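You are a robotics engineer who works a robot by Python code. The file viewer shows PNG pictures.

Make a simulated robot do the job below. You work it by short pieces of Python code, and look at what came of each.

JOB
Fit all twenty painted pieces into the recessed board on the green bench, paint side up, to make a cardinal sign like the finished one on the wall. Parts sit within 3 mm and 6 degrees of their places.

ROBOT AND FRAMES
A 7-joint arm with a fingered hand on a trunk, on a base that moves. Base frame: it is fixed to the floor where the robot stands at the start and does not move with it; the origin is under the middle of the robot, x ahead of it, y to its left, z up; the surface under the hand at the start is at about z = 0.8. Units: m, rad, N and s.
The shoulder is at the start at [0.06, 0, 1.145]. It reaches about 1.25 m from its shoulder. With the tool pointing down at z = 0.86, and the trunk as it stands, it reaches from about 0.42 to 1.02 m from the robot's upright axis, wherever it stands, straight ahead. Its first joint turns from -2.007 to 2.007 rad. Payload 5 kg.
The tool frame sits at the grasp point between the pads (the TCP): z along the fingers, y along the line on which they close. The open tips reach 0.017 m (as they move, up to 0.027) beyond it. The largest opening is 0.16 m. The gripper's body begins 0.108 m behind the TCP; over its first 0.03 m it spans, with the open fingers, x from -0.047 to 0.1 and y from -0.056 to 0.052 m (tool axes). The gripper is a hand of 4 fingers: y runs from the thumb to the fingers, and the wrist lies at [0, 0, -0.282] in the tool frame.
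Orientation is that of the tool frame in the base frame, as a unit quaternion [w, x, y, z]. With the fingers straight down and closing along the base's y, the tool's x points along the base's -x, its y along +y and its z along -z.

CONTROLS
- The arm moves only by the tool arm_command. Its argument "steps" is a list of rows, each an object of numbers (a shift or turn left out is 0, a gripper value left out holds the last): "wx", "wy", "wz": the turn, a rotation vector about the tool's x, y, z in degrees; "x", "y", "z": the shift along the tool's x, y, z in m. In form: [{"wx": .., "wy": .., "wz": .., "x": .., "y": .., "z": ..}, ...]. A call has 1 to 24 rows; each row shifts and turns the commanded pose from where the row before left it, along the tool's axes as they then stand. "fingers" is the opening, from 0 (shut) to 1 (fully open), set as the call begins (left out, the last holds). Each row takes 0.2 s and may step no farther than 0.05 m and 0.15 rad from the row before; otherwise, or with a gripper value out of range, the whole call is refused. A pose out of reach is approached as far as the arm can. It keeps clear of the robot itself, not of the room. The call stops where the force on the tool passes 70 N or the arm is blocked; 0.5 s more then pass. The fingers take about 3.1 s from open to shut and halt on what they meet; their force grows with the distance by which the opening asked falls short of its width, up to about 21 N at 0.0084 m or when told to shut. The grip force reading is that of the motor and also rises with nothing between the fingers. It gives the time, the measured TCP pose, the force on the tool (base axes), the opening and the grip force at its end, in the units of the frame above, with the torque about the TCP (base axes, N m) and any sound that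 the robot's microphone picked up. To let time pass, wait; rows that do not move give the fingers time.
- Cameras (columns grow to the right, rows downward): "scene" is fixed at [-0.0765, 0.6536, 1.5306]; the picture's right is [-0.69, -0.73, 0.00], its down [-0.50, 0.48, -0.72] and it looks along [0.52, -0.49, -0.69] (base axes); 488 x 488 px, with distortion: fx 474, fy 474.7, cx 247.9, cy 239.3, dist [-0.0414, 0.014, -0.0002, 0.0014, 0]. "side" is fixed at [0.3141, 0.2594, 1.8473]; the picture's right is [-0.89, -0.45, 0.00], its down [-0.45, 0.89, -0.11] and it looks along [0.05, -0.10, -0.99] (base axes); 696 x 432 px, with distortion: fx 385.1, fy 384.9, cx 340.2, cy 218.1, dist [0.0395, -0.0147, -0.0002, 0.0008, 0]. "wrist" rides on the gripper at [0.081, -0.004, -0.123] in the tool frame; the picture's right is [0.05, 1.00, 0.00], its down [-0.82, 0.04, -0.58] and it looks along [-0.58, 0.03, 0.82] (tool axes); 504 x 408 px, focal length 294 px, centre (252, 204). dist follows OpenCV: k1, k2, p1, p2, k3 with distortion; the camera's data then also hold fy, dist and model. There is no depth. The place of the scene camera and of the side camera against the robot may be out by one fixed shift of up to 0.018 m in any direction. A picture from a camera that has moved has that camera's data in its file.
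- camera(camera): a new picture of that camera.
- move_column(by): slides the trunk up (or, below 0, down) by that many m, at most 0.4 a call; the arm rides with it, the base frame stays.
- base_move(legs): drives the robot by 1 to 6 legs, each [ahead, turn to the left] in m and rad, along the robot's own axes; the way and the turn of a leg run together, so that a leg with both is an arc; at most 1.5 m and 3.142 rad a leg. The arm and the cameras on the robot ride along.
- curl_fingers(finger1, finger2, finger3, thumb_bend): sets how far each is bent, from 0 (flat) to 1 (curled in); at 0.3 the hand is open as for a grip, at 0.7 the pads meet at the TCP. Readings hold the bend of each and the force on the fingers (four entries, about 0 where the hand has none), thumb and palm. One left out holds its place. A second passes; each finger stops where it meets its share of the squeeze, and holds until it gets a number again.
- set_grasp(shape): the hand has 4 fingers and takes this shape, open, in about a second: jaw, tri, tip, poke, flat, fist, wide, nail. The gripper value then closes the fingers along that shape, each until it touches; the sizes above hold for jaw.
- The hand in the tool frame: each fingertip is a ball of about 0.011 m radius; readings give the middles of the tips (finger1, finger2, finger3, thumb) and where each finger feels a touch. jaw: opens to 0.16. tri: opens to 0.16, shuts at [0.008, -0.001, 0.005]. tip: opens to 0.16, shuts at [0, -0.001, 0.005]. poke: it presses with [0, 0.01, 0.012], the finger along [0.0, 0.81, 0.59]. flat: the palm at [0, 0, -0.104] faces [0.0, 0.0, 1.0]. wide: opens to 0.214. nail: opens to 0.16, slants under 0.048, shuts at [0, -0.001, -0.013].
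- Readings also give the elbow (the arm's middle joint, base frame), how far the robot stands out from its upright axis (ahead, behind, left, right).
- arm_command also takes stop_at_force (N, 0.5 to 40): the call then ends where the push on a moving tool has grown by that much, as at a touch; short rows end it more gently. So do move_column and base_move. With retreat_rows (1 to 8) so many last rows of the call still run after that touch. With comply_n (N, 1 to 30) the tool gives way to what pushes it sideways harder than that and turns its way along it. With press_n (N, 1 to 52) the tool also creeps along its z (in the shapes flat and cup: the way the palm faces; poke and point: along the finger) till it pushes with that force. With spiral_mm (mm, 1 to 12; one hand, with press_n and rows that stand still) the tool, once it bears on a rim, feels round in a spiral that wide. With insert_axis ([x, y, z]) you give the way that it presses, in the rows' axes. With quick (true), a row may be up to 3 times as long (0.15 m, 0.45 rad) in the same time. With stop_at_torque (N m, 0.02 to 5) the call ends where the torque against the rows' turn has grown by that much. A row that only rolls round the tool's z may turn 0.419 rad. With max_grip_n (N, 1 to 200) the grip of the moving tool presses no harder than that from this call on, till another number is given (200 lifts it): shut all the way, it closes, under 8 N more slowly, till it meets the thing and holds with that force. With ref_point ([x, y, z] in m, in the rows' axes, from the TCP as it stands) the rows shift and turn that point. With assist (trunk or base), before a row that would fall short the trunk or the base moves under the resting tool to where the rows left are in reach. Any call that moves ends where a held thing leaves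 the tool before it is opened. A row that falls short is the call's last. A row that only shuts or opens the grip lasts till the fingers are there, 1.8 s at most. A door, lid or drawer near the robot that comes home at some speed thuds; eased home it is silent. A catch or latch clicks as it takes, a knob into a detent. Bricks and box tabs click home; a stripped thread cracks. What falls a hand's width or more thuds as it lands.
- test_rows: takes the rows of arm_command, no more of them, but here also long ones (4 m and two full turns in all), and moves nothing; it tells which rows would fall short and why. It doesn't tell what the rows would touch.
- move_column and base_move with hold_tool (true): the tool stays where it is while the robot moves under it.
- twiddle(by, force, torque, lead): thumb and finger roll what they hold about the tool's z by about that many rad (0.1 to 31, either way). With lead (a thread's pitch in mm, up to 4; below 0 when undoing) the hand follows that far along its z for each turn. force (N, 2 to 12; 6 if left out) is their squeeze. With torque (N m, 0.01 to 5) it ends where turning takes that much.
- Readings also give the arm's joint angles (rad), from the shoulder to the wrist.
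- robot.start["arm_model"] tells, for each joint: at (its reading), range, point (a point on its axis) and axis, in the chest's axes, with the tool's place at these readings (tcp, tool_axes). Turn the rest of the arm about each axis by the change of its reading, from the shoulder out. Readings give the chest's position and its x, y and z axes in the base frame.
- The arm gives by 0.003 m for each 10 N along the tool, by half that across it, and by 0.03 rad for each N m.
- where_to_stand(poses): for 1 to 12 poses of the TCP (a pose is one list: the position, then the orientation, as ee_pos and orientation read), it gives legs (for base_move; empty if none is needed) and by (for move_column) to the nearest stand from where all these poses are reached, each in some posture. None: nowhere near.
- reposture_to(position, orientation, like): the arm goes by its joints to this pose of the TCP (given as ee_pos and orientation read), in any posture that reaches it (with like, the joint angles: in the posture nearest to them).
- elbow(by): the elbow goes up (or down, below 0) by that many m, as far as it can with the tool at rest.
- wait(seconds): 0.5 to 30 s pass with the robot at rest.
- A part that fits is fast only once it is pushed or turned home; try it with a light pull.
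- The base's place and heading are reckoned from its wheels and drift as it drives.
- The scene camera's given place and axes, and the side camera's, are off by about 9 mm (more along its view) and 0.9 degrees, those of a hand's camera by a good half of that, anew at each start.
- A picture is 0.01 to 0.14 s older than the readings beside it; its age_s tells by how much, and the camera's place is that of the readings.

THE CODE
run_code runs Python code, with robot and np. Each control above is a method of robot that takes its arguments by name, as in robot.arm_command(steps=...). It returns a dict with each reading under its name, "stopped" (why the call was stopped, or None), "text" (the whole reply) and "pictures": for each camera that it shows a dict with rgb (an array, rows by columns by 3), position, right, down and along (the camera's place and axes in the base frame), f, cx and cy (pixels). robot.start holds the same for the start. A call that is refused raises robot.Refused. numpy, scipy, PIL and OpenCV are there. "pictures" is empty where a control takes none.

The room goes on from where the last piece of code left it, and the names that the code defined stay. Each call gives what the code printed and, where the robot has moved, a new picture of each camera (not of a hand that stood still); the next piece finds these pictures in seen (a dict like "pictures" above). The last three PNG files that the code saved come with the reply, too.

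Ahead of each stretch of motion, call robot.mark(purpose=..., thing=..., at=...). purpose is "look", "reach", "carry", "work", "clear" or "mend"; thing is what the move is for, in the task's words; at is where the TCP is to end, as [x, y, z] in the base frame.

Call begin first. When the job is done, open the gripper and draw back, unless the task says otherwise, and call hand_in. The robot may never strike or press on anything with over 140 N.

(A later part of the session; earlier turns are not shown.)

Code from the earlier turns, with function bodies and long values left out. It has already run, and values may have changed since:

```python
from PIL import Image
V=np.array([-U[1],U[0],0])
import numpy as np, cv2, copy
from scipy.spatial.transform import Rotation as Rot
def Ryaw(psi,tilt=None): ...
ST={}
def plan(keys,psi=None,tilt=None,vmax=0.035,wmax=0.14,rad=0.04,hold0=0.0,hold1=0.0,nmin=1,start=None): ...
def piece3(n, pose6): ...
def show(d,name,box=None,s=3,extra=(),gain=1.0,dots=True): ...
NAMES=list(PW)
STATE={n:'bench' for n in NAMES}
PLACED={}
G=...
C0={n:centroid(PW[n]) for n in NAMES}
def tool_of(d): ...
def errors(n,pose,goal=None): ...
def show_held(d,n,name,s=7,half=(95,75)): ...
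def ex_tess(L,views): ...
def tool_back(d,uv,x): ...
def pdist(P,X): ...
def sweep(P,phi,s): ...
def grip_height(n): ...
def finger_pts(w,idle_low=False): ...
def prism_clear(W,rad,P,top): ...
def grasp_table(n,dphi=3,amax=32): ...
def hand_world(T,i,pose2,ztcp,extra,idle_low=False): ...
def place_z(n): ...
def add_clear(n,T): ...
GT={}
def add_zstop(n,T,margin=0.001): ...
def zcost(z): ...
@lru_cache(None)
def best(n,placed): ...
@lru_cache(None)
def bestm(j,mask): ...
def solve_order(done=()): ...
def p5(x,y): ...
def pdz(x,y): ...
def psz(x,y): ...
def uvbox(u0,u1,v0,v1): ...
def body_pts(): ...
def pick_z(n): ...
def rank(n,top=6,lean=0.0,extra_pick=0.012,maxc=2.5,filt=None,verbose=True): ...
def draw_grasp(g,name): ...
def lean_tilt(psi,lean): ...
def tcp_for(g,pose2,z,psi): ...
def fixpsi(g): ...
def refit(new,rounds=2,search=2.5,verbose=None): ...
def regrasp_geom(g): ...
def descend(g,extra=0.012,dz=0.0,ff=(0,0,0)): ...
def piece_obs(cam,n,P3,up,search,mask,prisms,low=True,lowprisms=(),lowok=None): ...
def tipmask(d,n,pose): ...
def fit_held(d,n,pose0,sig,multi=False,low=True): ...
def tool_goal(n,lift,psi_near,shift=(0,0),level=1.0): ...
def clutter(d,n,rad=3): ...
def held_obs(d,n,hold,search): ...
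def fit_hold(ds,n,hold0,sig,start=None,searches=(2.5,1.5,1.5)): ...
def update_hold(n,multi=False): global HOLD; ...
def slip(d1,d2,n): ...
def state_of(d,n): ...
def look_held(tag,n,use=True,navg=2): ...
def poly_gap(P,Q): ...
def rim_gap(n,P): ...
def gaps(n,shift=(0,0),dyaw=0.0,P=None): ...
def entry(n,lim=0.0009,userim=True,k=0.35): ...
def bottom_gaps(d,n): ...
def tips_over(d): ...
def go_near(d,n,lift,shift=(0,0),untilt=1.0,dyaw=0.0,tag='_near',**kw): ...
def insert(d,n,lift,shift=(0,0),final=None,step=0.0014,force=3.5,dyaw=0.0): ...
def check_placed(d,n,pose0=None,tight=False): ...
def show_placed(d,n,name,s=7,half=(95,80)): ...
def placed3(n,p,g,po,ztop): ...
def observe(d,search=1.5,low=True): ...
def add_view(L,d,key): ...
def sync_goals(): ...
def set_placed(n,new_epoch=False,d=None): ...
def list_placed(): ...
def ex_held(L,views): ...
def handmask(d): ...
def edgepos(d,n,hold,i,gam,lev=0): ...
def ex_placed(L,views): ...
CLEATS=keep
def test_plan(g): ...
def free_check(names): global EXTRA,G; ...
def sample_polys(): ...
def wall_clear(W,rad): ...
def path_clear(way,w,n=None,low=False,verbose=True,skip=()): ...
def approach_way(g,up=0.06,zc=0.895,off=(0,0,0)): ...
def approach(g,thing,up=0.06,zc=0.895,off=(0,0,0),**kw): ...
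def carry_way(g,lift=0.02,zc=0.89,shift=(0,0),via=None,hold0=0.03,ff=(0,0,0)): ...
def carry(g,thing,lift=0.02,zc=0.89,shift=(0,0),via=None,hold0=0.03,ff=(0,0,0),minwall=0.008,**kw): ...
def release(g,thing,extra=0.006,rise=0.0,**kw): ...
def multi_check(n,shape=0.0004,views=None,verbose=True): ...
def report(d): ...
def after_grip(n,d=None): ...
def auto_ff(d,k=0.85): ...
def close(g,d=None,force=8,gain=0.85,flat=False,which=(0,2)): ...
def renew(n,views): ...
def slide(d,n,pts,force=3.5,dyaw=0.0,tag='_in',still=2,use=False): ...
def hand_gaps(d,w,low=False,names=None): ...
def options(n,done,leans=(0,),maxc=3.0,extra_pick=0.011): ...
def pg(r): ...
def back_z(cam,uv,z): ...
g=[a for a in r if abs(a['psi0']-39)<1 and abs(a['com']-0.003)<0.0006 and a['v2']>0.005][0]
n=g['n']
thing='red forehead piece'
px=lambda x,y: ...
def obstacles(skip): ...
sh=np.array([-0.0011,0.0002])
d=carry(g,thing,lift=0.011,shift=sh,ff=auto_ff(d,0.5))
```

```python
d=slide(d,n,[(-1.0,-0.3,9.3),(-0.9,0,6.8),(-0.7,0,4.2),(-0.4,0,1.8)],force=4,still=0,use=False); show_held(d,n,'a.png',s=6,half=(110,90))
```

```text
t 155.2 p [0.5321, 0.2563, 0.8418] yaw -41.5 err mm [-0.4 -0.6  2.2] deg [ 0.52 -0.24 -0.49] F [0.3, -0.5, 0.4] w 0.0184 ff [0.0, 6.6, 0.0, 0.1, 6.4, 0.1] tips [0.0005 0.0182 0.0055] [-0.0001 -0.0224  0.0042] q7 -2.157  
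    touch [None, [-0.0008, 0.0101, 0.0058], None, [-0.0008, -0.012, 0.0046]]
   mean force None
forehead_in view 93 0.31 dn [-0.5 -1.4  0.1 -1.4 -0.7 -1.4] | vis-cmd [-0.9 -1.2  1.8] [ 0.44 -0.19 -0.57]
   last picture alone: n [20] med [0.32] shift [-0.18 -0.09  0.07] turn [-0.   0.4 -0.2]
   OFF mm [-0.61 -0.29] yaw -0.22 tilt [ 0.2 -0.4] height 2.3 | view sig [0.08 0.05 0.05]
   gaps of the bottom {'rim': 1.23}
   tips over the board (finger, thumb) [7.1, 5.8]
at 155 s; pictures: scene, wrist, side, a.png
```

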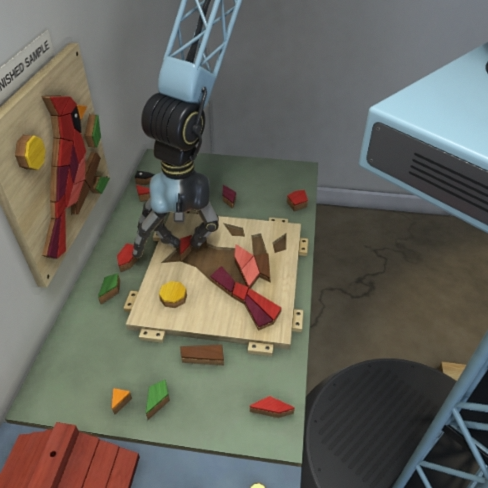

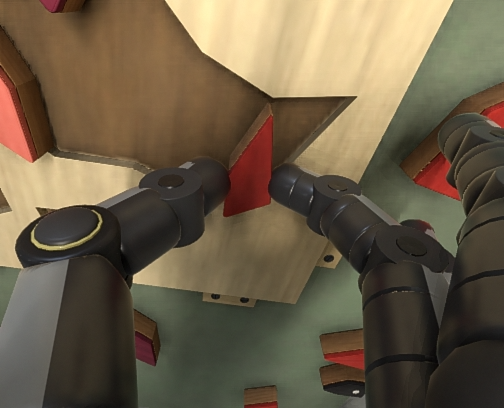

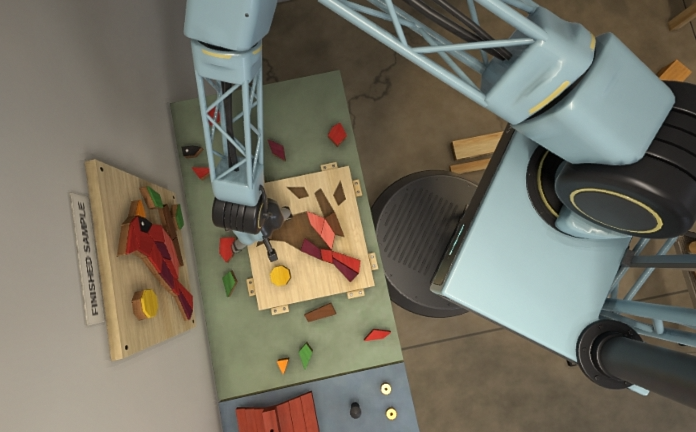

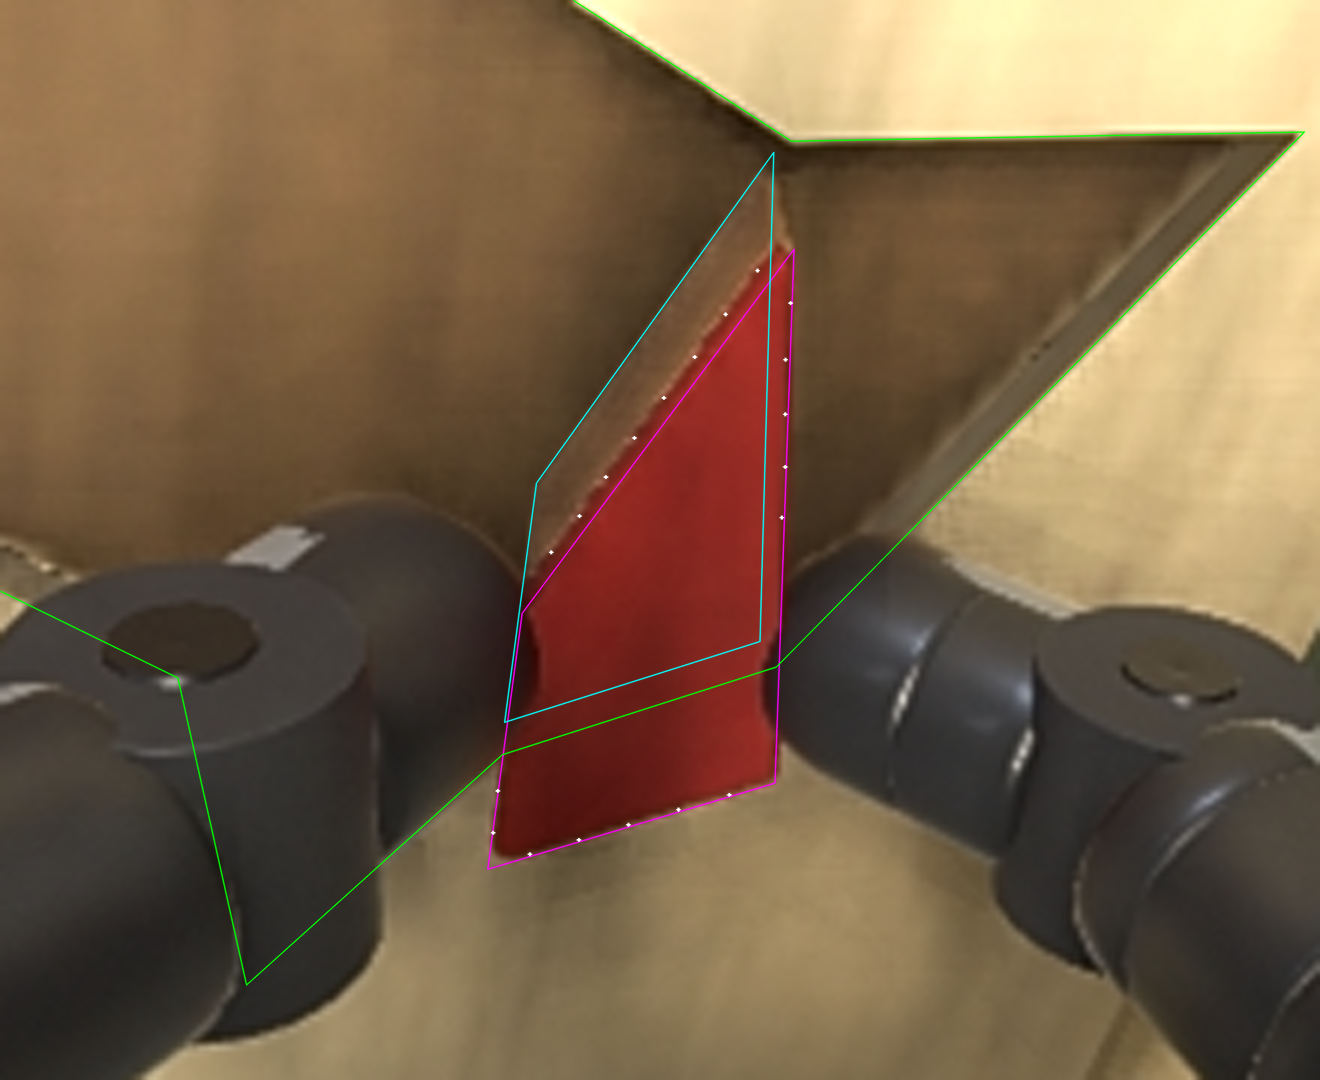

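```python
d=slide(d,n,[(0.0,0.1,0.0)],force=4,tag='_trim',still=0)
e,yw,tl,hz=errors(n,d['held'])
if np.hypot(*e)<0.8 and hz<1.2:
    d=release(g,thing,extra=0.006); show_placed(d,n,'a.png',s=6,half=(110,90)); L=refit([d],rounds=1); list_placed()
```

```text
t 155.8 p [0.5313, 0.2551, 0.8381] yaw -41.5 err mm [-1.9 -2.2  0.8] deg [ 0.52 -0.24 -0.71] F [-0.1, 0.0, 1.3] w 0.0184 ff [0.0, 6.6, 0.0, 0.0, 6.5, 0.1] tips [0.0005 0.0182 0.0055] [-0.0001 -0.0224  0.0042] q7 -2.154  
    touch [None, [-0.0008, 0.0099, 0.0064], None, [-0.0009, -0.0117, 0.0037]]
   mean force None
forehead_trim view 93 0.26 dn [ 0.6 -0.3  0.2 -1.7  0.5 -1. ] | vis-cmd [-1.3 -1.5  1.7] [ 0.44 -0.2  -0.78]
   last picture alone: n [19] med [0.41] shift [-0.19 -0.08  0.08] turn [-0.   0.4 -0.2]
   OFF mm [-0.39 -0.13] yaw -0.21 tilt [ 0.3 -0.4] height -0.1 | view sig [0.09 0.05 0.06]
   gaps of the bottom {'rim': 1.07}
   tips over the board (finger, thumb) [4.7, 3.4]
   open to 0.0298
t 157.3 p [0.5314, 0.2553, 0.8382] yaw -41.5 err mm [-1.8 -2.   0.9] deg [ 0.52 -0.24 -0.71] F [-0.7, -0.2, -0.3] w 0.0285 ff [0.1, 0.1, 0.0, 0.1, 0.1, 0.1] tips [-0.0002  0.0246  0.0061] [-0.0002 -0.0275  0.0041] q7 -2.154  
   bend [0.07, 0.63, 0.08, 0.63]
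forehead_free view 118 0.32 dn [ 0.5 -0.3  0.2 -1.3  0.7 -1.1] | vis-cmd [-1.2 -1.3  1.8] [ 0.49 -0.23 -0.76]
   free fit: n 23 med 0.21 off [-0.09  0.33] yaw 0.21 tilt [0.4 0.4] height -0.6 sig [0.3 0.2 1.1] [0.9 1.6 0.2]
   flat fit: n 23 med 0.71 off [-0.31  0.41] yaw -0.08 sig [0.04 0.06]
   gaps {'rim': 1.12}
he [ 0.0005  0.0036  0.0034  0.0029  0.0039 -0.0013] [0.0001 0.0002 0.0002 0.0004 0.0005 0.0005]
zt [0.8009] zb [0.8173] dep [0.0059] tp [0.0046] bias [0.1326]
forehead_free [ 0.4 -0.2  0.2 -1.5  1.  -0.8] 164 0.35
gaps [0.0007] [0.0001] worst shape [(0.9, 'crest'), (0.9, 'tailM'), (1.0, 'bird'), (1.0, 'wingR')]
   belly2 [-0.13 -0.04] -1.21 {'rim': 0.6, 'branchL': 0.5, 'tailR': 2.9, 'rump': 1.3, 'belly1': -0.5}
   branchL [-0.72  0.32] 0.1 {'rim': 0.3, 'belly2': 0.5, 'belly1': 0.5}
   rump [ 0.22 -0.45] -0.46 {'rim': 0.7, 'tailM': 1.1, 'tailR': 1.6, 'belly2': 1.3, 'wingM': 2.0}
   forehead [-0.3   0.35] -0.05 {'rim': 1.1}
   belly1 [-1.67 -0.28] -0.04 {'rim': 0.5, 'branchL': 0.5, 'belly2': -0.5}
   tailR [-0.15 -0.41] -0.05 {'rim': 0.4, 'tailM': 2.5, 'rump': 1.6, 'belly2': 2.9}
   wingM [0.12 0.48] -0.37 {'rim': 0.2, 'rump': 2.0}
   tailM [0.06 0.7 ] 0.02 {'rim': 0.1, 'tailR': 2.5, 'rump': 1.1}
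   sun [-0.1  0.2] -0.0 {'rim': 0.5}
at 157 s; pictures: scene, wrist, side, a.png
```

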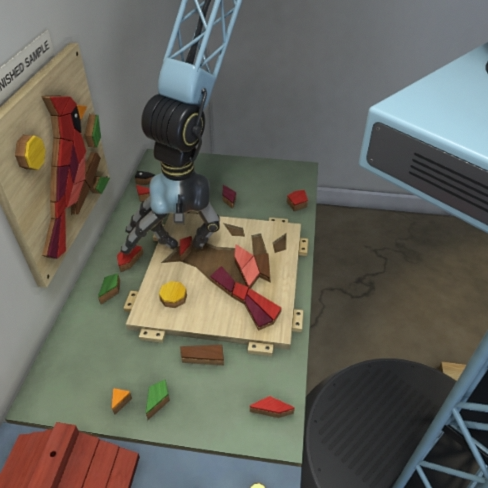

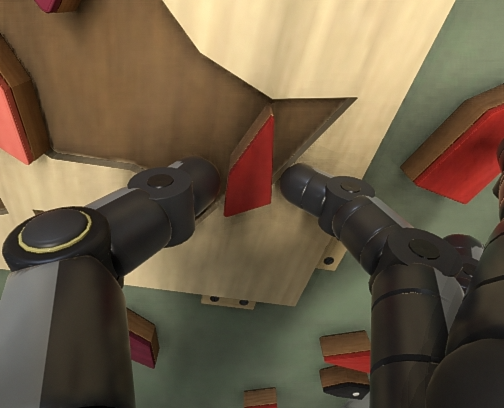

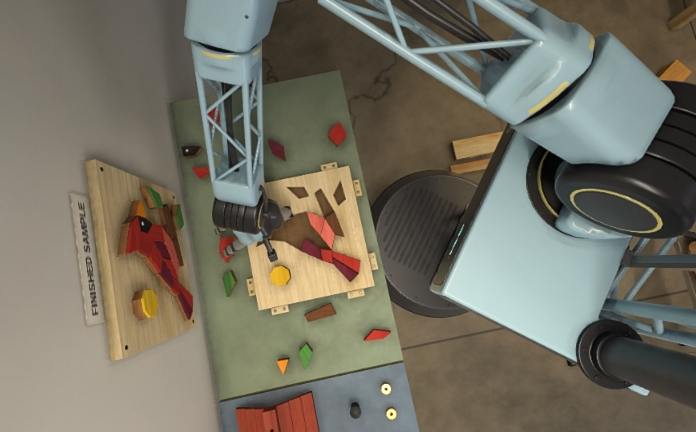

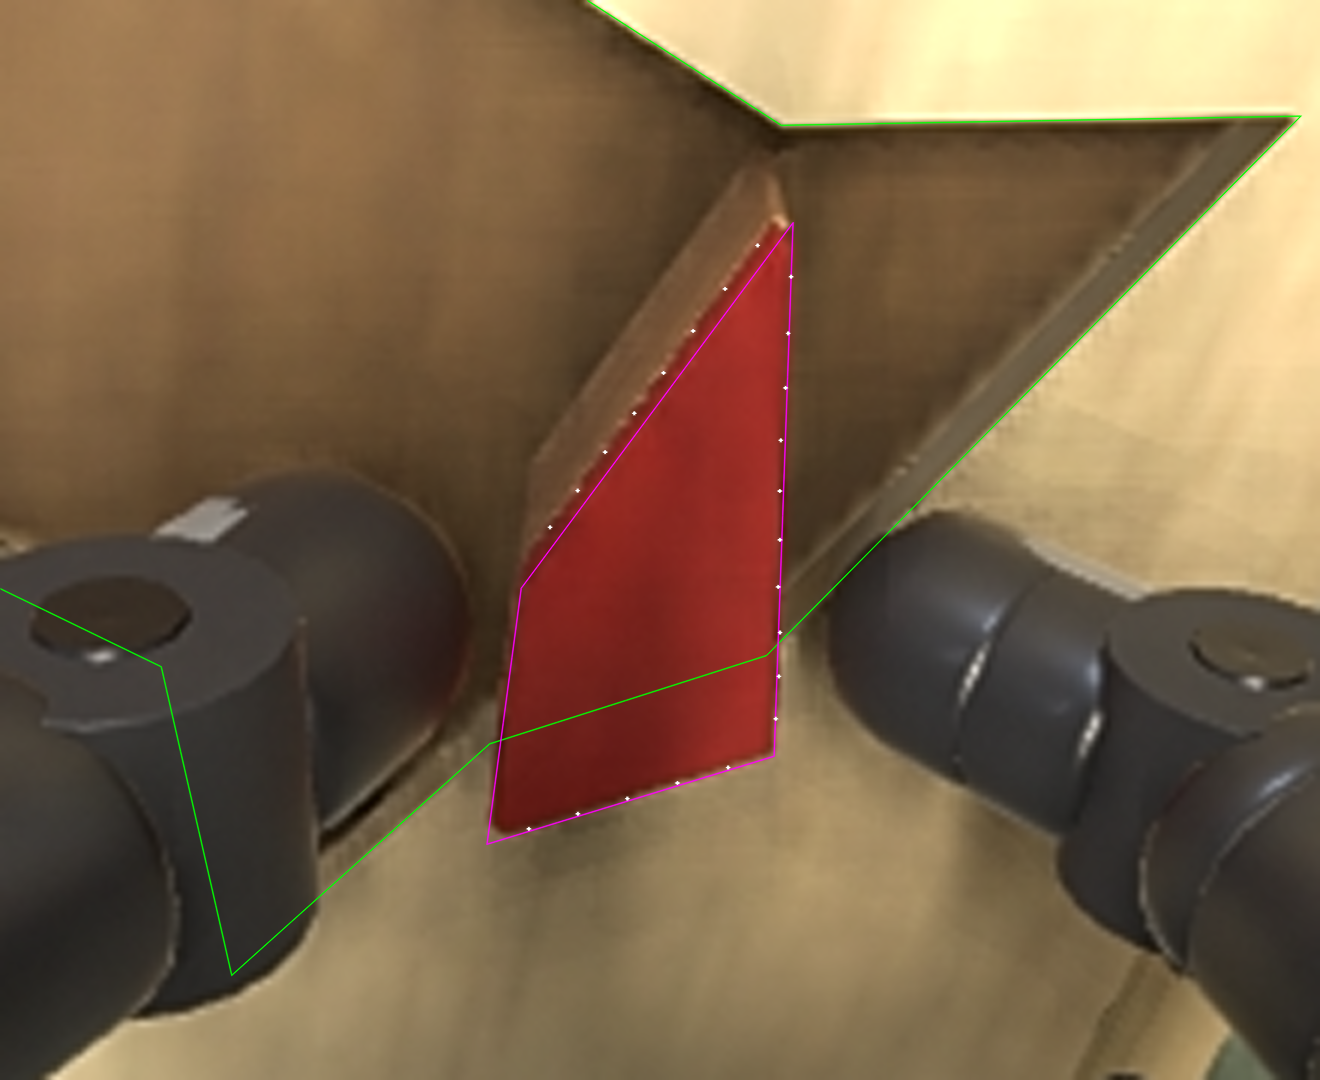

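```python
keep,al=options('crest',[],leans=(-10,-14,-18,-22),maxc=7,extra_pick=0.012)
for r in al[:14]: pg(r)
print()
for r in keep[:5]: pg(r)
g=al[0]; draw_grasp(g,'a.png'); im=Image.open('a.png'); im.crop((380,0,1380,760)).resize((1500,1140),Image.LANCZOS).save('a.png')
```

```text
10.34 psi 39 -> -243 lean -10 a 18 com 9 w 30.9 vd 0 16 zs 0.0 {'pick_wall': 9, 'pick': 3, 'pick_hi': 30, 'pick_lo': 26, 'place_wall': 102, 'place_hi': 2, 'place_lo': -5}
   10.67 psi 33 -> -249 lean -14 a 12 com 7 w 30.4 vd 0 20 zs 0.0 {'pick_wall': 4, 'pick': 7, 'pick_hi': 39, 'pick_lo': 36, 'place_wall': 106, 'place_hi': 1, 'place_lo': 0}
   10.74 psi 45 -> -237 lean -22 a 20 com 7 w 28.0 vd 4 18 zs 12.7 {'pick_wall': 33, 'pick': 4, 'pick_hi': 11, 'pick_lo': 14, 'place_wall': 101, 'place_hi': 8, 'place_lo': 13}
   10.89 psi 45 -> -237 lean -18 a 20 com 7 w 28.0 vd 4 18 zs 12.7 {'pick_wall': 30, 'pick': 4, 'pick_hi': 13, 'pick_lo': 13, 'place_wall': 100, 'place_hi': 10, 'place_lo': 11}
   11.03 psi 33 -> -249 lean -10 a 12 com 7 w 30.4 vd 0 20 zs 0.0 {'pick_wall': 1, 'pick': 7, 'pick_hi': 41, 'pick_lo': 35, 'place_wall': 105, 'place_hi': 4, 'place_lo': -1}
   11.05 psi 45 -> -237 lean -14 a 20 com 7 w 28.0 vd 4 18 zs 12.7 {'pick_wall': 27, 'pick': 4, 'pick_hi': 15, 'pick_lo': 13, 'place_wall': 100, 'place_hi': 13, 'place_lo': 9}
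   11.13 psi 39 -> -243 lean -14 a 18 com 9 w 30.9 vd 0 16 zs 0.0 {'pick_wall': 14, 'pick': 4, 'pick_hi': 28, 'pick_lo': 26, 'place_wall': 102, 'place_hi': 0, 'place_lo': -3}
   11.20 psi 45 -> -237 lean -10 a 20 com 7 w 28.0 vd 4 18 zs 12.7 {'pick_wall': 22, 'pick': 3, 'pick_hi': 18, 'pick_lo': 13, 'place_wall': 80, 'place_hi': 15, 'place_lo': 7}
   11.84 psi 33 -> -249 lean -18 a 12 com 7 w 30.4 vd 0 20 zs 0.0 {'pick_wall': 6, 'pick': 7, 'pick_hi': 37, 'pick_lo': 34, 'place_wall': 108, 'place_hi': 0, 'place_lo': 0}
   12.83 psi 33 -> -249 lean -22 a 12 com 7 w 30.4 vd 0 20 zs 0.0 {'pick_wall': 8, 'pick': 8, 'pick_hi': 36, 'pick_lo': 33, 'place_wall': 109, 'place_hi': -2, 'place_lo': 2}
   13.31 psi 39 -> -243 lean -18 a 18 com 9 w 30.9 vd 0 16 zs 0.0 {'pick_wall': 18, 'pick': 4, 'pick_hi': 26, 'pick_lo': 26, 'place_wall': 103, 'place_hi': -1, 'place_lo': -1}
   13.58 psi 27 -> -255 lean -18 a 13 com 4 w 30.1 vd 0 24 zs 0.0 {'pick_wall': -4, 'pick': 12, 'pick_hi': 41, 'pick_lo': 42, 'place_wall': 113, 'place_hi': 3, 'place_lo': -2}
   13.68 psi 27 -> -255 lean -22 a 13 com 4 w 30.1 vd 0 24 zs 0.0 {'pick_wall': -2, 'pick': 12, 'pick_hi': 40, 'pick_lo': 41, 'place_wall': 115, 'place_hi': 2, 'place_lo': -2}
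   14.42 psi 27 -> -255 lean -14 a 13 com 4 w 30.1 vd 0 24 zs 0.0 {'pick_wall': -6, 'pick': 11, 'pick_hi': 42, 'pick_lo': 44, 'place_wall': 111, 'place_hi': 5, 'place_lo': -2}

   10.34 psi 39 -> -243 lean -10 a 18 com 9 w 30.9 vd 0 16 zs 0.0 {'pick_wall': 9, 'pick': 3, 'pick_hi': 30, 'pick_lo': 26, 'place_wall': 102, 'place_hi': 2, 'place_lo': -5}
   24.48 psi -207 -> -129 lean -10 a 24 com 11 w 47.1 vd 0 4 zs 0.0 {'pick_wall': -17, 'pick': 57, 'pick_hi': 46, 'pick_lo': 41, 'place_wall': 34, 'place_hi': 18, 'place_lo': 5}
   38.84 psi 0 -> -282 lean -14 a 26 com 0 w 27.0 vd 5 28 zs 0.0 {'pick_wall': -54, 'pick': 24, 'pick_hi': 86, 'pick_lo': 88, 'place_wall': 133, 'place_hi': 3, 'place_lo': -7}
   43.30 psi -168 -> -90 lean -10 a 18 com 2 w 31.0 vd 28 0 zs 0.0 {'pick_wall': -66, 'pick': 15, 'pick_hi': 11, 'pick_lo': 15, 'place_wall': 57, 'place_hi': 26, 'place_lo': 6}
   50.79 psi -36 -> 42 lean -14 a 14 com 6 w 48.3 vd 11 0 zs 9.3 {'pick_wall': -68, 'pick': 53, 'pick_hi': 85, 'pick_lo': 61, 'place_wall': 159, 'place_hi': 5, 'place_lo': -9}
at 157 s; pictures: a.png
```

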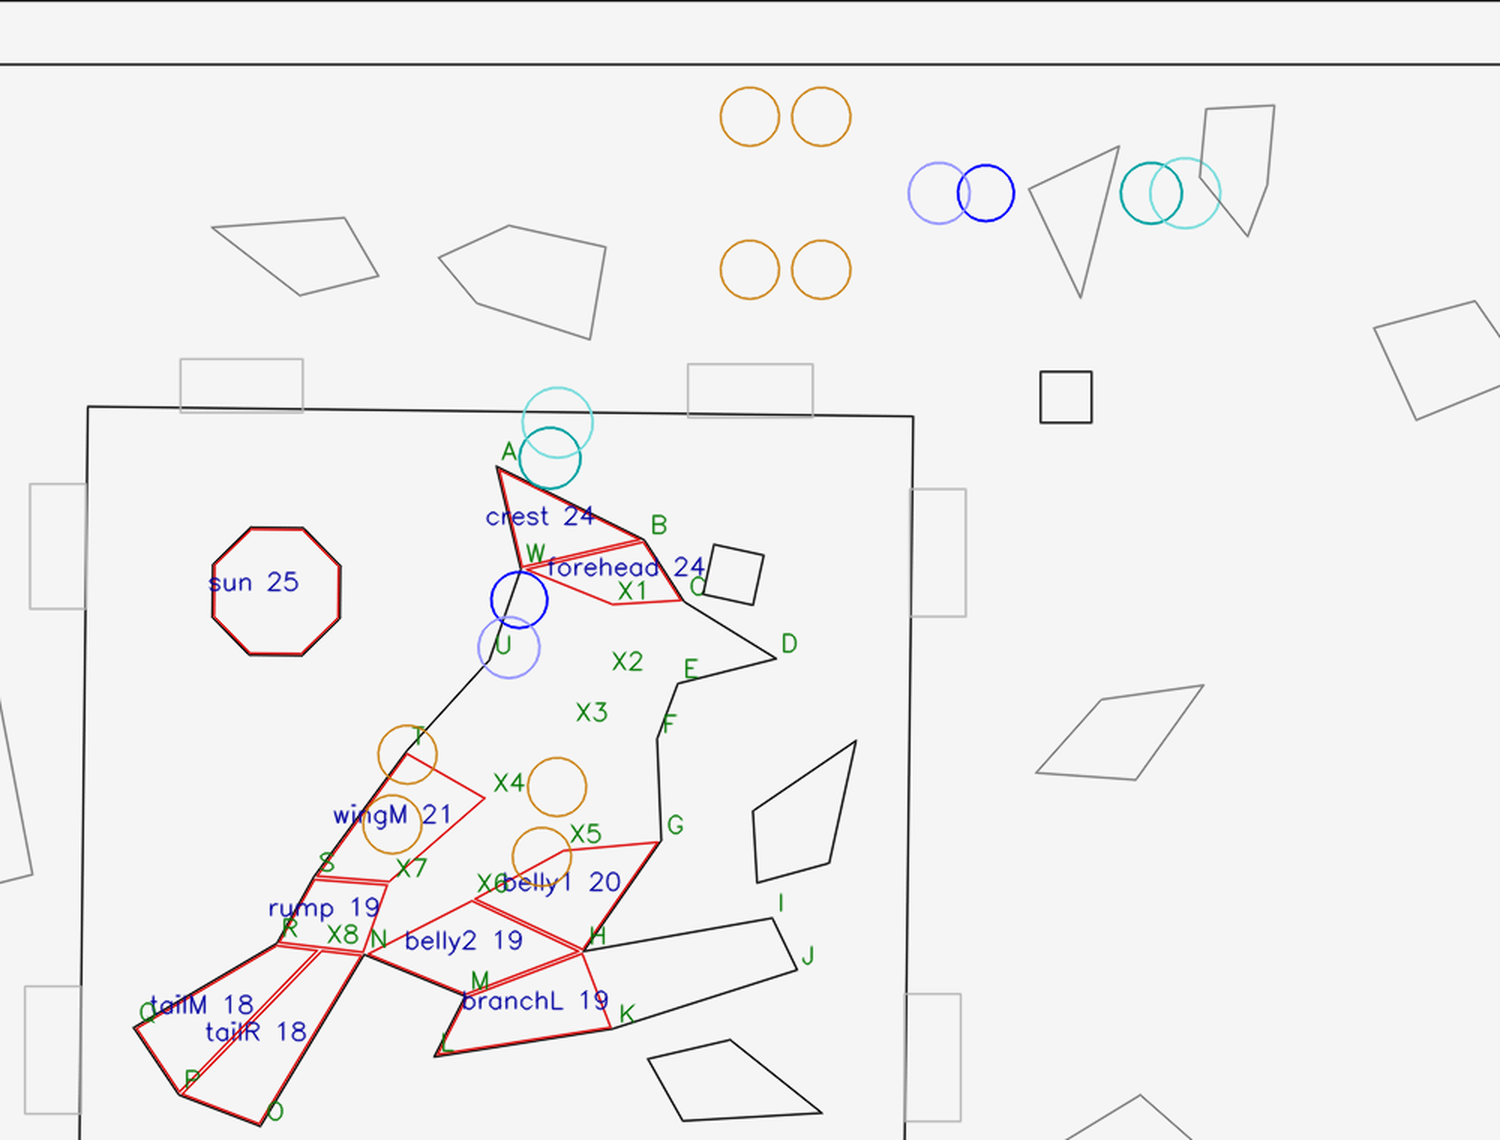

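```python
r=rank('crest',top=0,lean=-12,maxc=6,extra_pick=0.011,filt=lambda T:np.abs((T['psi']-36+180)%360-180)<4)
T=GT['crest']
for a in sorted(r,key=lambda a:(a['psi0'],a['com'])):
    if a['rob']<24: pg(a); print('        s %.0f al %.0f'%(T['s'][a['i']]*1000,T['al'][a['i']]),'clr forehead %.1f'%(T['clr']['forehead'][a['i']]*1000))
```

```text
12.26 psi 33 -> 111 lean -12 a 19 com 7 w 30.2 vd 0 21 zs 0.0 {'pick_wall': 4, 'pick': 8, 'pick_hi': 39, 'pick_lo': 34, 'place_wall': 106, 'place_hi': 2, 'place_lo': -1}
        s -5 al 9 clr forehead 1.5
   11.18 psi 33 -> 111 lean -12 a 12 com 7 w 30.4 vd 0 20 zs 0.0 {'pick_wall': 3, 'pick': 7, 'pick_hi': 40, 'pick_lo': 35, 'place_wall': 106, 'place_hi': 3, 'place_lo': 0}
        s -6 al 10 clr forehead 1.7
   12.06 psi 33 -> 111 lean -12 a 15 com 8 w 30.6 vd 0 19 zs 0.0 {'pick_wall': 2, 'pick': 6, 'pick_hi': 41, 'pick_lo': 36, 'place_wall': 105, 'place_hi': 3, 'place_lo': 0}
        s -7 al 12 clr forehead 1.8
   14.75 psi 33 -> 111 lean -12 a 22 com 8 w 30.7 vd 0 18 zs 0.0 {'pick_wall': 1, 'pick': 6, 'pick_hi': 42, 'pick_lo': 37, 'place_wall': 105, 'place_hi': 3, 'place_lo': 0}
        s -8 al 13 clr forehead 2.0
   11.62 psi 36 -> 114 lean -12 a 18 com 8 w 30.5 vd 0 19 zs 0.0 {'pick_wall': 8, 'pick': 6, 'pick_hi': 34, 'pick_lo': 30, 'place_wall': 104, 'place_hi': 1, 'place_lo': -4}
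        s -6 al 12 clr forehead 1.3
   11.56 psi 36 -> 114 lean -12 a 16 com 8 w 30.8 vd 0 18 zs 0.0 {'pick_wall': 7, 'pick': 5, 'pick_hi': 35, 'pick_lo': 31, 'place_wall': 104, 'place_hi': 2, 'place_lo': -3}
        s -7 al 14 clr forehead 1.6
   12.75 psi 36 -> 114 lean -12 a 17 com 9 w 31.0 vd 0 17 zs 0.0 {'pick_wall': 6, 'pick': 4, 'pick_hi': 35, 'pick_lo': 32, 'place_wall': 103, 'place_hi': 2, 'place_lo': -3}
        s -8 al 16 clr forehead 1.7
   15.95 psi 36 -> 114 lean -12 a 23 com 10 w 31.1 vd 0 16 zs 0.0 {'pick_wall': 5, 'pick': 4, 'pick_hi': 36, 'pick_lo': 33, 'place_wall': 103, 'place_hi': 2, 'place_lo': -2}
        s -9 al 17 clr forehead 1.9
   11.46 psi 39 -> 117 lean -12 a 18 com 9 w 30.9 vd 0 16 zs 0.0 {'pick_wall': 11, 'pick': 4, 'pick_hi': 29, 'pick_lo': 26, 'place_wall': 102, 'place_hi': 1, 'place_lo': -4}
        s -7 al 16 clr forehead 1.2
   13.35 psi 39 -> 117 lean -12 a 19 com 10 w 31.2 vd 0 15 zs 0.0 {'pick_wall': 10, 'pick': 3, 'pick_hi': 30, 'pick_lo': 27, 'place_wall': 102, 'place_hi': 1, 'place_lo': -4}
        s -8 al 18 clr forehead 1.5
   15.25 psi 39 -> 117 lean -12 a 21 com 10 w 31.5 vd 0 14 zs 0.0 {'pick_wall': 9, 'pick': 2, 'pick_hi': 31, 'pick_lo': 28, 'place_wall': 101, 'place_hi': 1, 'place_lo': -4}
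        s -9 al 19 clr forehead 1.6
at 157 s; pictures: none, as the robot has not moved
```

```python
src='''
def rebase(d,k=0.85):
    p,R=tool_of(d); e=p-ST['cp']; rv=Rot.from_matrix(R@ST['cR'].T).as_rotvec(); Rn=Rot.from_rotvec(k*rv).as_matrix()@ST['cR']
    ST['cp']=ST['cp']+k*e; ST['psi']+=np.degrees(k*rv[2]); ST['tilt']=np.degrees(Rot.from_matrix(Rn@Ryaw(ST['psi']).T).as_rotvec()); ST['cR']=Ryaw(ST['psi'],ST['tilt'])
    assert np.abs(ST['cR']-Rn).max()<1e-6
    d['cp']=ST['cp'].copy(); d['cR']=ST['cR'].copy()
def descend_way(g,dz=0.0,ff=(0,0,0)):
    n=g['n']; p=tcp_for(g,np.r_[C0[n],0],pick_z(n)+dz,g['psi0'])
    back=-Ryaw(g['psi0'],lean_tilt(g['psi0'],g['lean']))[:,2]; q=p+np.array(ff)
    way=plan([q+back*0.03,q+back*0.005],psi=g['psi0'],tilt=lean_tilt(g['psi0'],g['lean']),vmax=0.018,hold1=0.02)
    return way+[(q+back*0.0012,)+way[-1][1:],(q,)+way[-1][1:]]
'''
open('lib29.py','w').write(src); exec(src)
g=[a for a in r if abs(a['psi0']-36)<1 and abs(T['s'][a['i']]+0.007)<1e-4][0]; g['s']=-0.0065; n=g['n']; regrasp_geom(g); g['dz']=0.0018; thing='red crest piece'
rebase(d); test_plan(g); off=-0.008*V
o=path_clear(approach_way(g,off=off)[1],0.030,n)
assert min(min(a[1],a[2]) for a in o)>0.011
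d=approach(g,thing,off=off); L=refit([d],rounds=2,search=3); show(d,'a.png')
```

```text
pinch: w 30.6 angle 13 com 8.2
would fall short: row 4, 5, 6, 7, 8, 9, 10, 11, 12, 13, 14, 15, 16 (row 4: joint 7 at its end (1 is at the shoulder); short by 0.016 m and 0.105 rad; another posture of the arm reaches the last pose; with assist the robot looks for a place from which the rows are in reach)
   path of 12 rows, opening 30: fingers-wall -9 (row 9), body-wall 19 (row 10), things 22.4 (forehead, row 2)
Traceback (most recent call last):
  File "code125", line 17, in <module>
    assert min(min(a[1],a[2]) for a in o)>0.011
           ^^^^^^^^^^^^^^^^^^^^^^^^^^^^^^^^^^^^
AssertionError
at 157 s; pictures: scene, wrist, side
```

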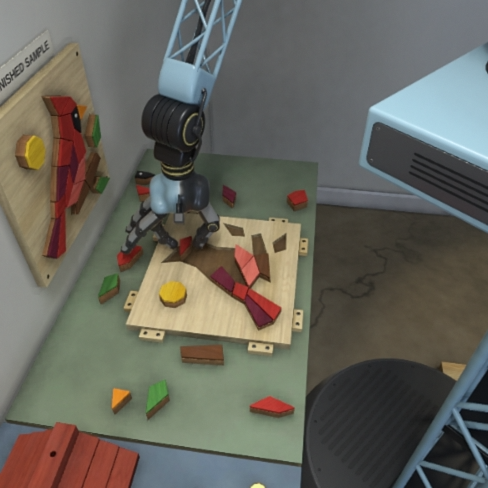

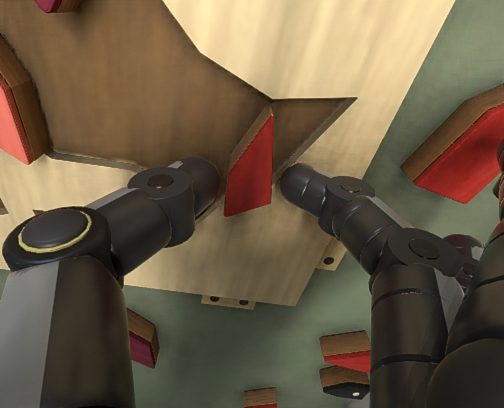

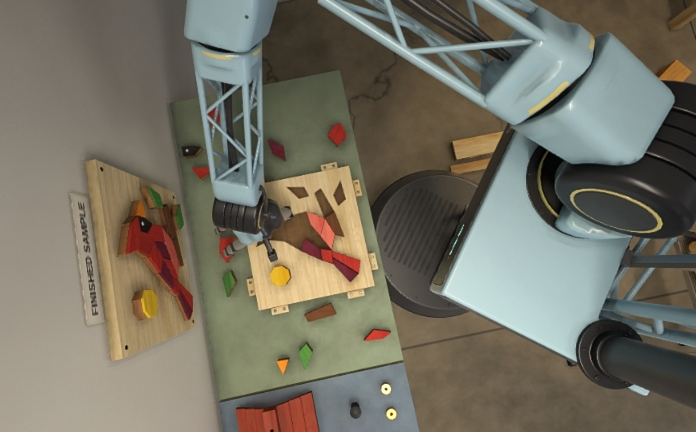

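```python
gcrest=g
keep,al=options('wingR',[],leans=(-8,0,8),maxc=5,extra_pick=0.012)
for r_ in al[:8]: pg(r_)
print()
for r_ in keep[:5]: pg(r_)
g=[a for a in al if a['lean']==0][0]; n=g['n']; draw_grasp(g,'a.png'); im=Image.open('a.png'); im.crop((60,330,1060,960)).resize((1500,945),Image.LANCZOS).save('a.png'); test_plan(g)
print(gaps('wingR')); print(ST['r']['joint angles'])
```

```text
7.07 psi -153 -> -196 lean 8 a 8 com 0 w 22.4 vd 8 14 zs 12.7 {'pick_wall': 103, 'pick': 48, 'pick_hi': 15, 'pick_lo': 2, 'place_wall': 256, 'place_hi': 30, 'place_lo': 10}
   7.08 psi -156 -> -199 lean 8 a 12 com 0 w 22.4 vd 9 15 zs 12.7 {'pick_wall': 100, 'pick': 49, 'pick_hi': 15, 'pick_lo': 2, 'place_wall': 253, 'place_hi': 30, 'place_lo': 10}
   7.84 psi -153 -> -196 lean 0 a 8 com 0 w 22.4 vd 8 14 zs 12.7 {'pick_wall': 99, 'pick': 47, 'pick_hi': 11, 'pick_lo': -1, 'place_wall': 248, 'place_hi': 34, 'place_lo': 7}
   7.90 psi -156 -> -199 lean 0 a 12 com 0 w 22.4 vd 9 15 zs 12.7 {'pick_wall': 97, 'pick': 48, 'pick_hi': 11, 'pick_lo': -1, 'place_wall': 249, 'place_hi': 34, 'place_lo': 7}
   8.00 psi -153 -> -196 lean -8 a 8 com 0 w 22.4 vd 8 14 zs 12.7 {'pick_wall': 95, 'pick': 46, 'pick_hi': 6, 'pick_lo': -5, 'place_wall': 232, 'place_hi': 29, 'place_lo': 4}
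   8.04 psi 24 -> -19 lean 0 a 12 com 0 w 22.4 vd 15 9 zs 14.0 {'pick_wall': 38, 'pick': 52, 'pick_hi': 137, 'pick_lo': 129, 'place_wall': 190, 'place_hi': 16, 'place_lo': 4}
   8.06 psi -156 -> -199 lean -8 a 12 com 0 w 22.4 vd 9 15 zs 12.7 {'pick_wall': 95, 'pick': 47, 'pick_hi': 6, 'pick_lo': -5, 'place_wall': 234, 'place_hi': 29, 'place_lo': 4}
   8.09 psi 27 -> -16 lean 0 a 8 com 0 w 22.4 vd 14 8 zs 14.0 {'pick_wall': 39, 'pick': 51, 'pick_hi': 142, 'pick_lo': 134, 'place_wall': 192, 'place_hi': 16, 'place_lo': 2}

   7.07 psi -153 -> -196 lean 8 a 8 com 0 w 22.4 vd 8 14 zs 12.7 {'pick_wall': 103, 'pick': 48, 'pick_hi': 15, 'pick_lo': 2, 'place_wall': 256, 'place_hi': 30, 'place_lo': 10}
   8.04 psi 24 -> -19 lean 0 a 12 com 0 w 22.4 vd 15 9 zs 14.0 {'pick_wall': 38, 'pick': 52, 'pick_hi': 137, 'pick_lo': 129, 'place_wall': 190, 'place_hi': 16, 'place_lo': 4}
   10.11 psi -102 -> -145 lean -8 a 22 com 3 w 31.9 vd 4 3 zs 13.3 {'pick_wall': 87, 'pick': 52, 'pick_hi': 3, 'pick_lo': 3, 'place_wall': 195, 'place_hi': 30, 'place_lo': 3}
   10.66 psi -282 -> 35 lean 0 a 22 com 3 w 31.9 vd 3 4 zs 14.0 {'pick_wall': 124, 'pick': 55, 'pick_hi': 183, 'pick_lo': 167, 'place_wall': 218, 'place_hi': 35, 'place_lo': 13}
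every row is in reach
{'rim': np.float64(0.001819628966360901), 'tailR': np.float64(0.0030771440051194534), 'rump': np.float64(0.0007544260941195673), 'belly2': np.float64(0.0006166205873745059), 'belly1': np.float64(0.002111923756821175), 'wingM': np.float64(0.0015904465300848954)}
[0.106, 1.29, 0.679, 2.0, 1.438, -0.648, -2.154]
at 157 s; pictures: scene, wrist, side, a.png
```

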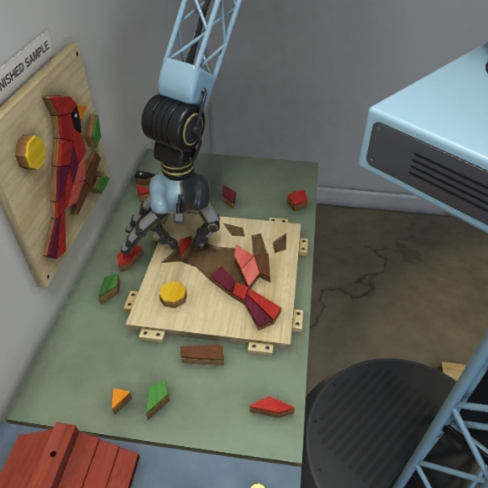

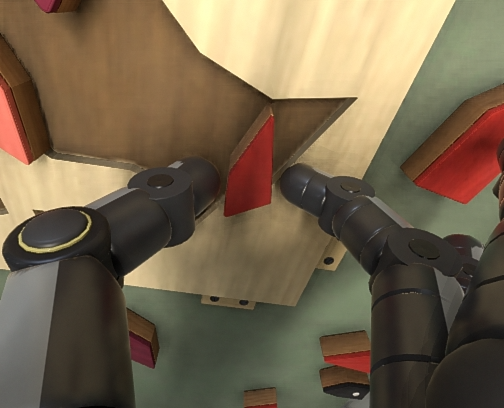

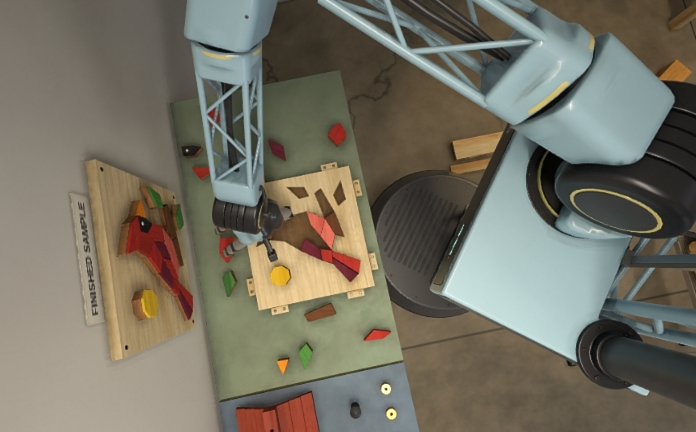

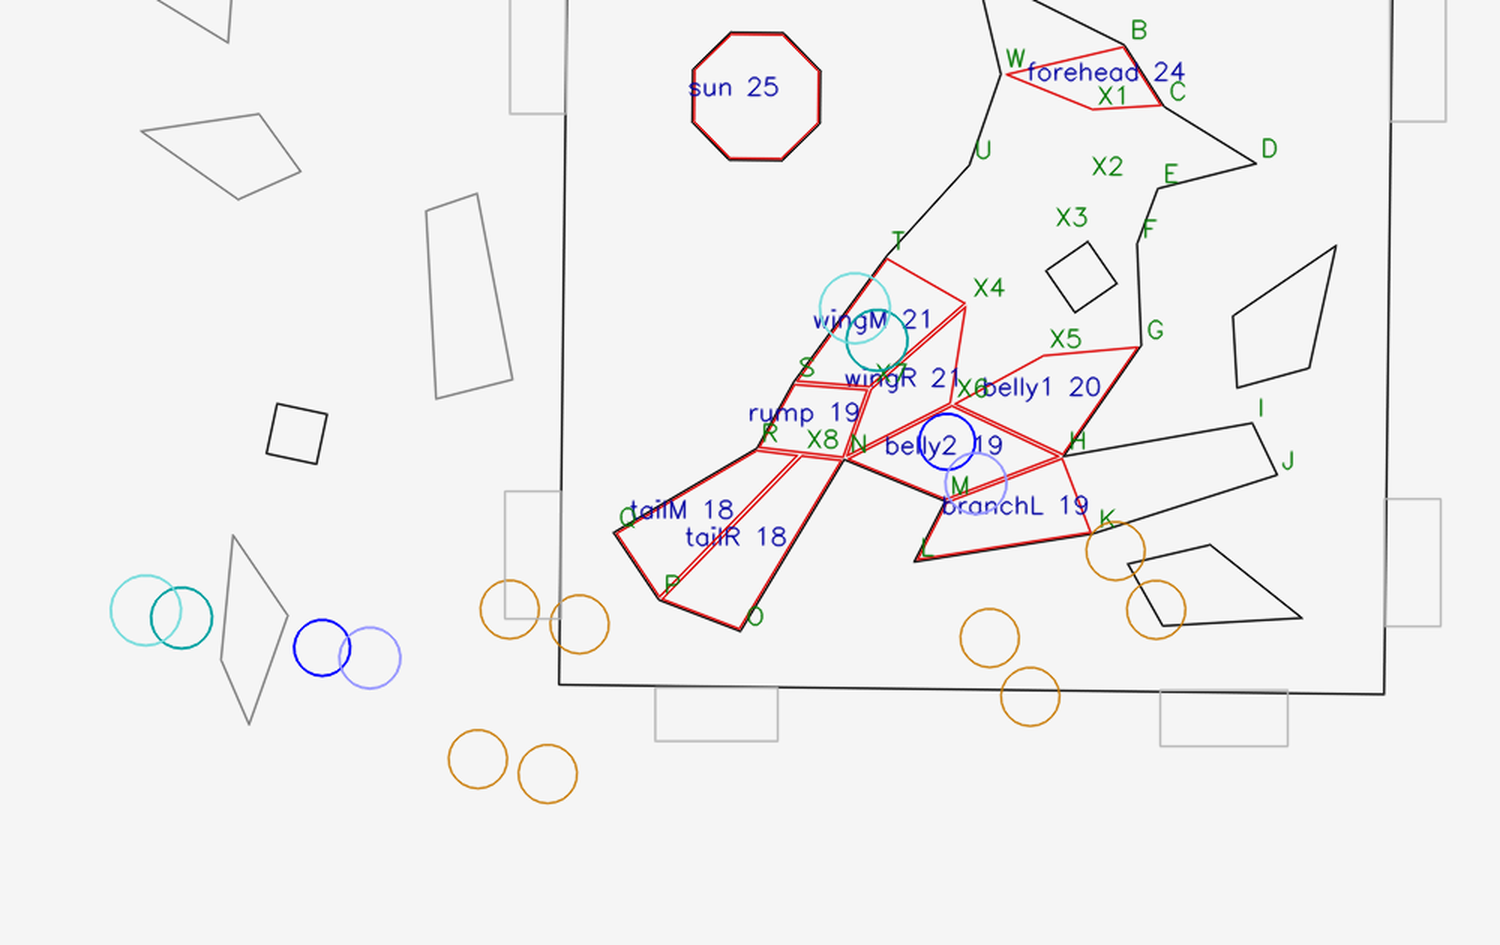

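```python
g=al[0]; n=g['n']; thing='red wing piece'; test_plan(g)
o=path_clear(approach_way(g)[1],0.030,n)
assert min(min(a[1],a[2]) for a in o)>0.011
d=approach(g,thing); L=refit([d],rounds=2,search=3); show(d,'a.png'); list_placed()
```

```text
every row is in reach
   path of 17 rows, opening 30: fingers-wall 44 (row 2), body-wall 73 (row 1), things 21.7 (forehead, row 2)
t 161.1 p [0.148, 0.3682, 0.8844] yaw -152.9 err mm [ 0.9 -4.6 -0.4] deg [-0.06  0.08  0.12] F [0.4, 0.5, 0.3] w 0.0286 ff [0.0, 0.0, 0.0, 0.1, 0.0, 0.0] tips [-0.0002  0.0246  0.0061] [-0.0002 -0.0275  0.0041] q7 0.731  
wingR_pre view 43 0.52 dn [-0.5  0.5 -0.7 -1.1 -0.5  1.6] | vis-cmd [ 1.1 -3.8  0.5] [-0.2   0.08  0.02]
he [ 0.0004  0.0036  0.0034  0.0028  0.0039 -0.0013] [0.0001 0.0002 0.0002 0.0004 0.0005 0.0005]
zt [0.8009] zb [0.8173] dep [0.006] tp [0.0046] bias [0.133]
wingR_pre [-0.4  0.6 -0.7 -0.9 -0.1  1.3] 42 0.42
gaps [0.0007] [0.0001] worst shape [(0.9, 'crest'), (0.9, 'tailM'), (1.0, 'bird'), (1.0, 'wingR')]
   belly2 [-0.14 -0.04] -1.22 {'rim': 0.6, 'branchL': 0.5, 'tailR': 2.9, 'rump': 1.4, 'belly1': -0.5}
   branchL [-0.73  0.33] 0.09 {'rim': 0.3, 'belly2': 0.5, 'belly1': 0.5}
   rump [ 0.2  -0.45] -0.45 {'rim': 0.7, 'tailM': 1.1, 'tailR': 1.6, 'belly2': 1.4, 'wingM': 2.0}
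   forehead [-0.31  0.34] -0.06 {'rim': 1.1}
   belly1 [-1.65 -0.25] -0.04 {'rim': 0.5, 'branchL': 0.5, 'belly2': -0.5}
   tailR [-0.16 -0.4 ] -0.04 {'rim': 0.4, 'tailM': 2.5, 'rump': 1.6, 'belly2': 2.9}
   wingM [0.1  0.49] -0.36 {'rim': 0.2, 'rump': 2.0}
   tailM [0.04 0.71] 0.03 {'rim': 0.1, 'tailR': 2.5, 'rump': 1.1}
   sun [-0.12  0.21] -0.0 {'rim': 0.5}
at 161 s; pictures: scene, wrist, side, a.png
```

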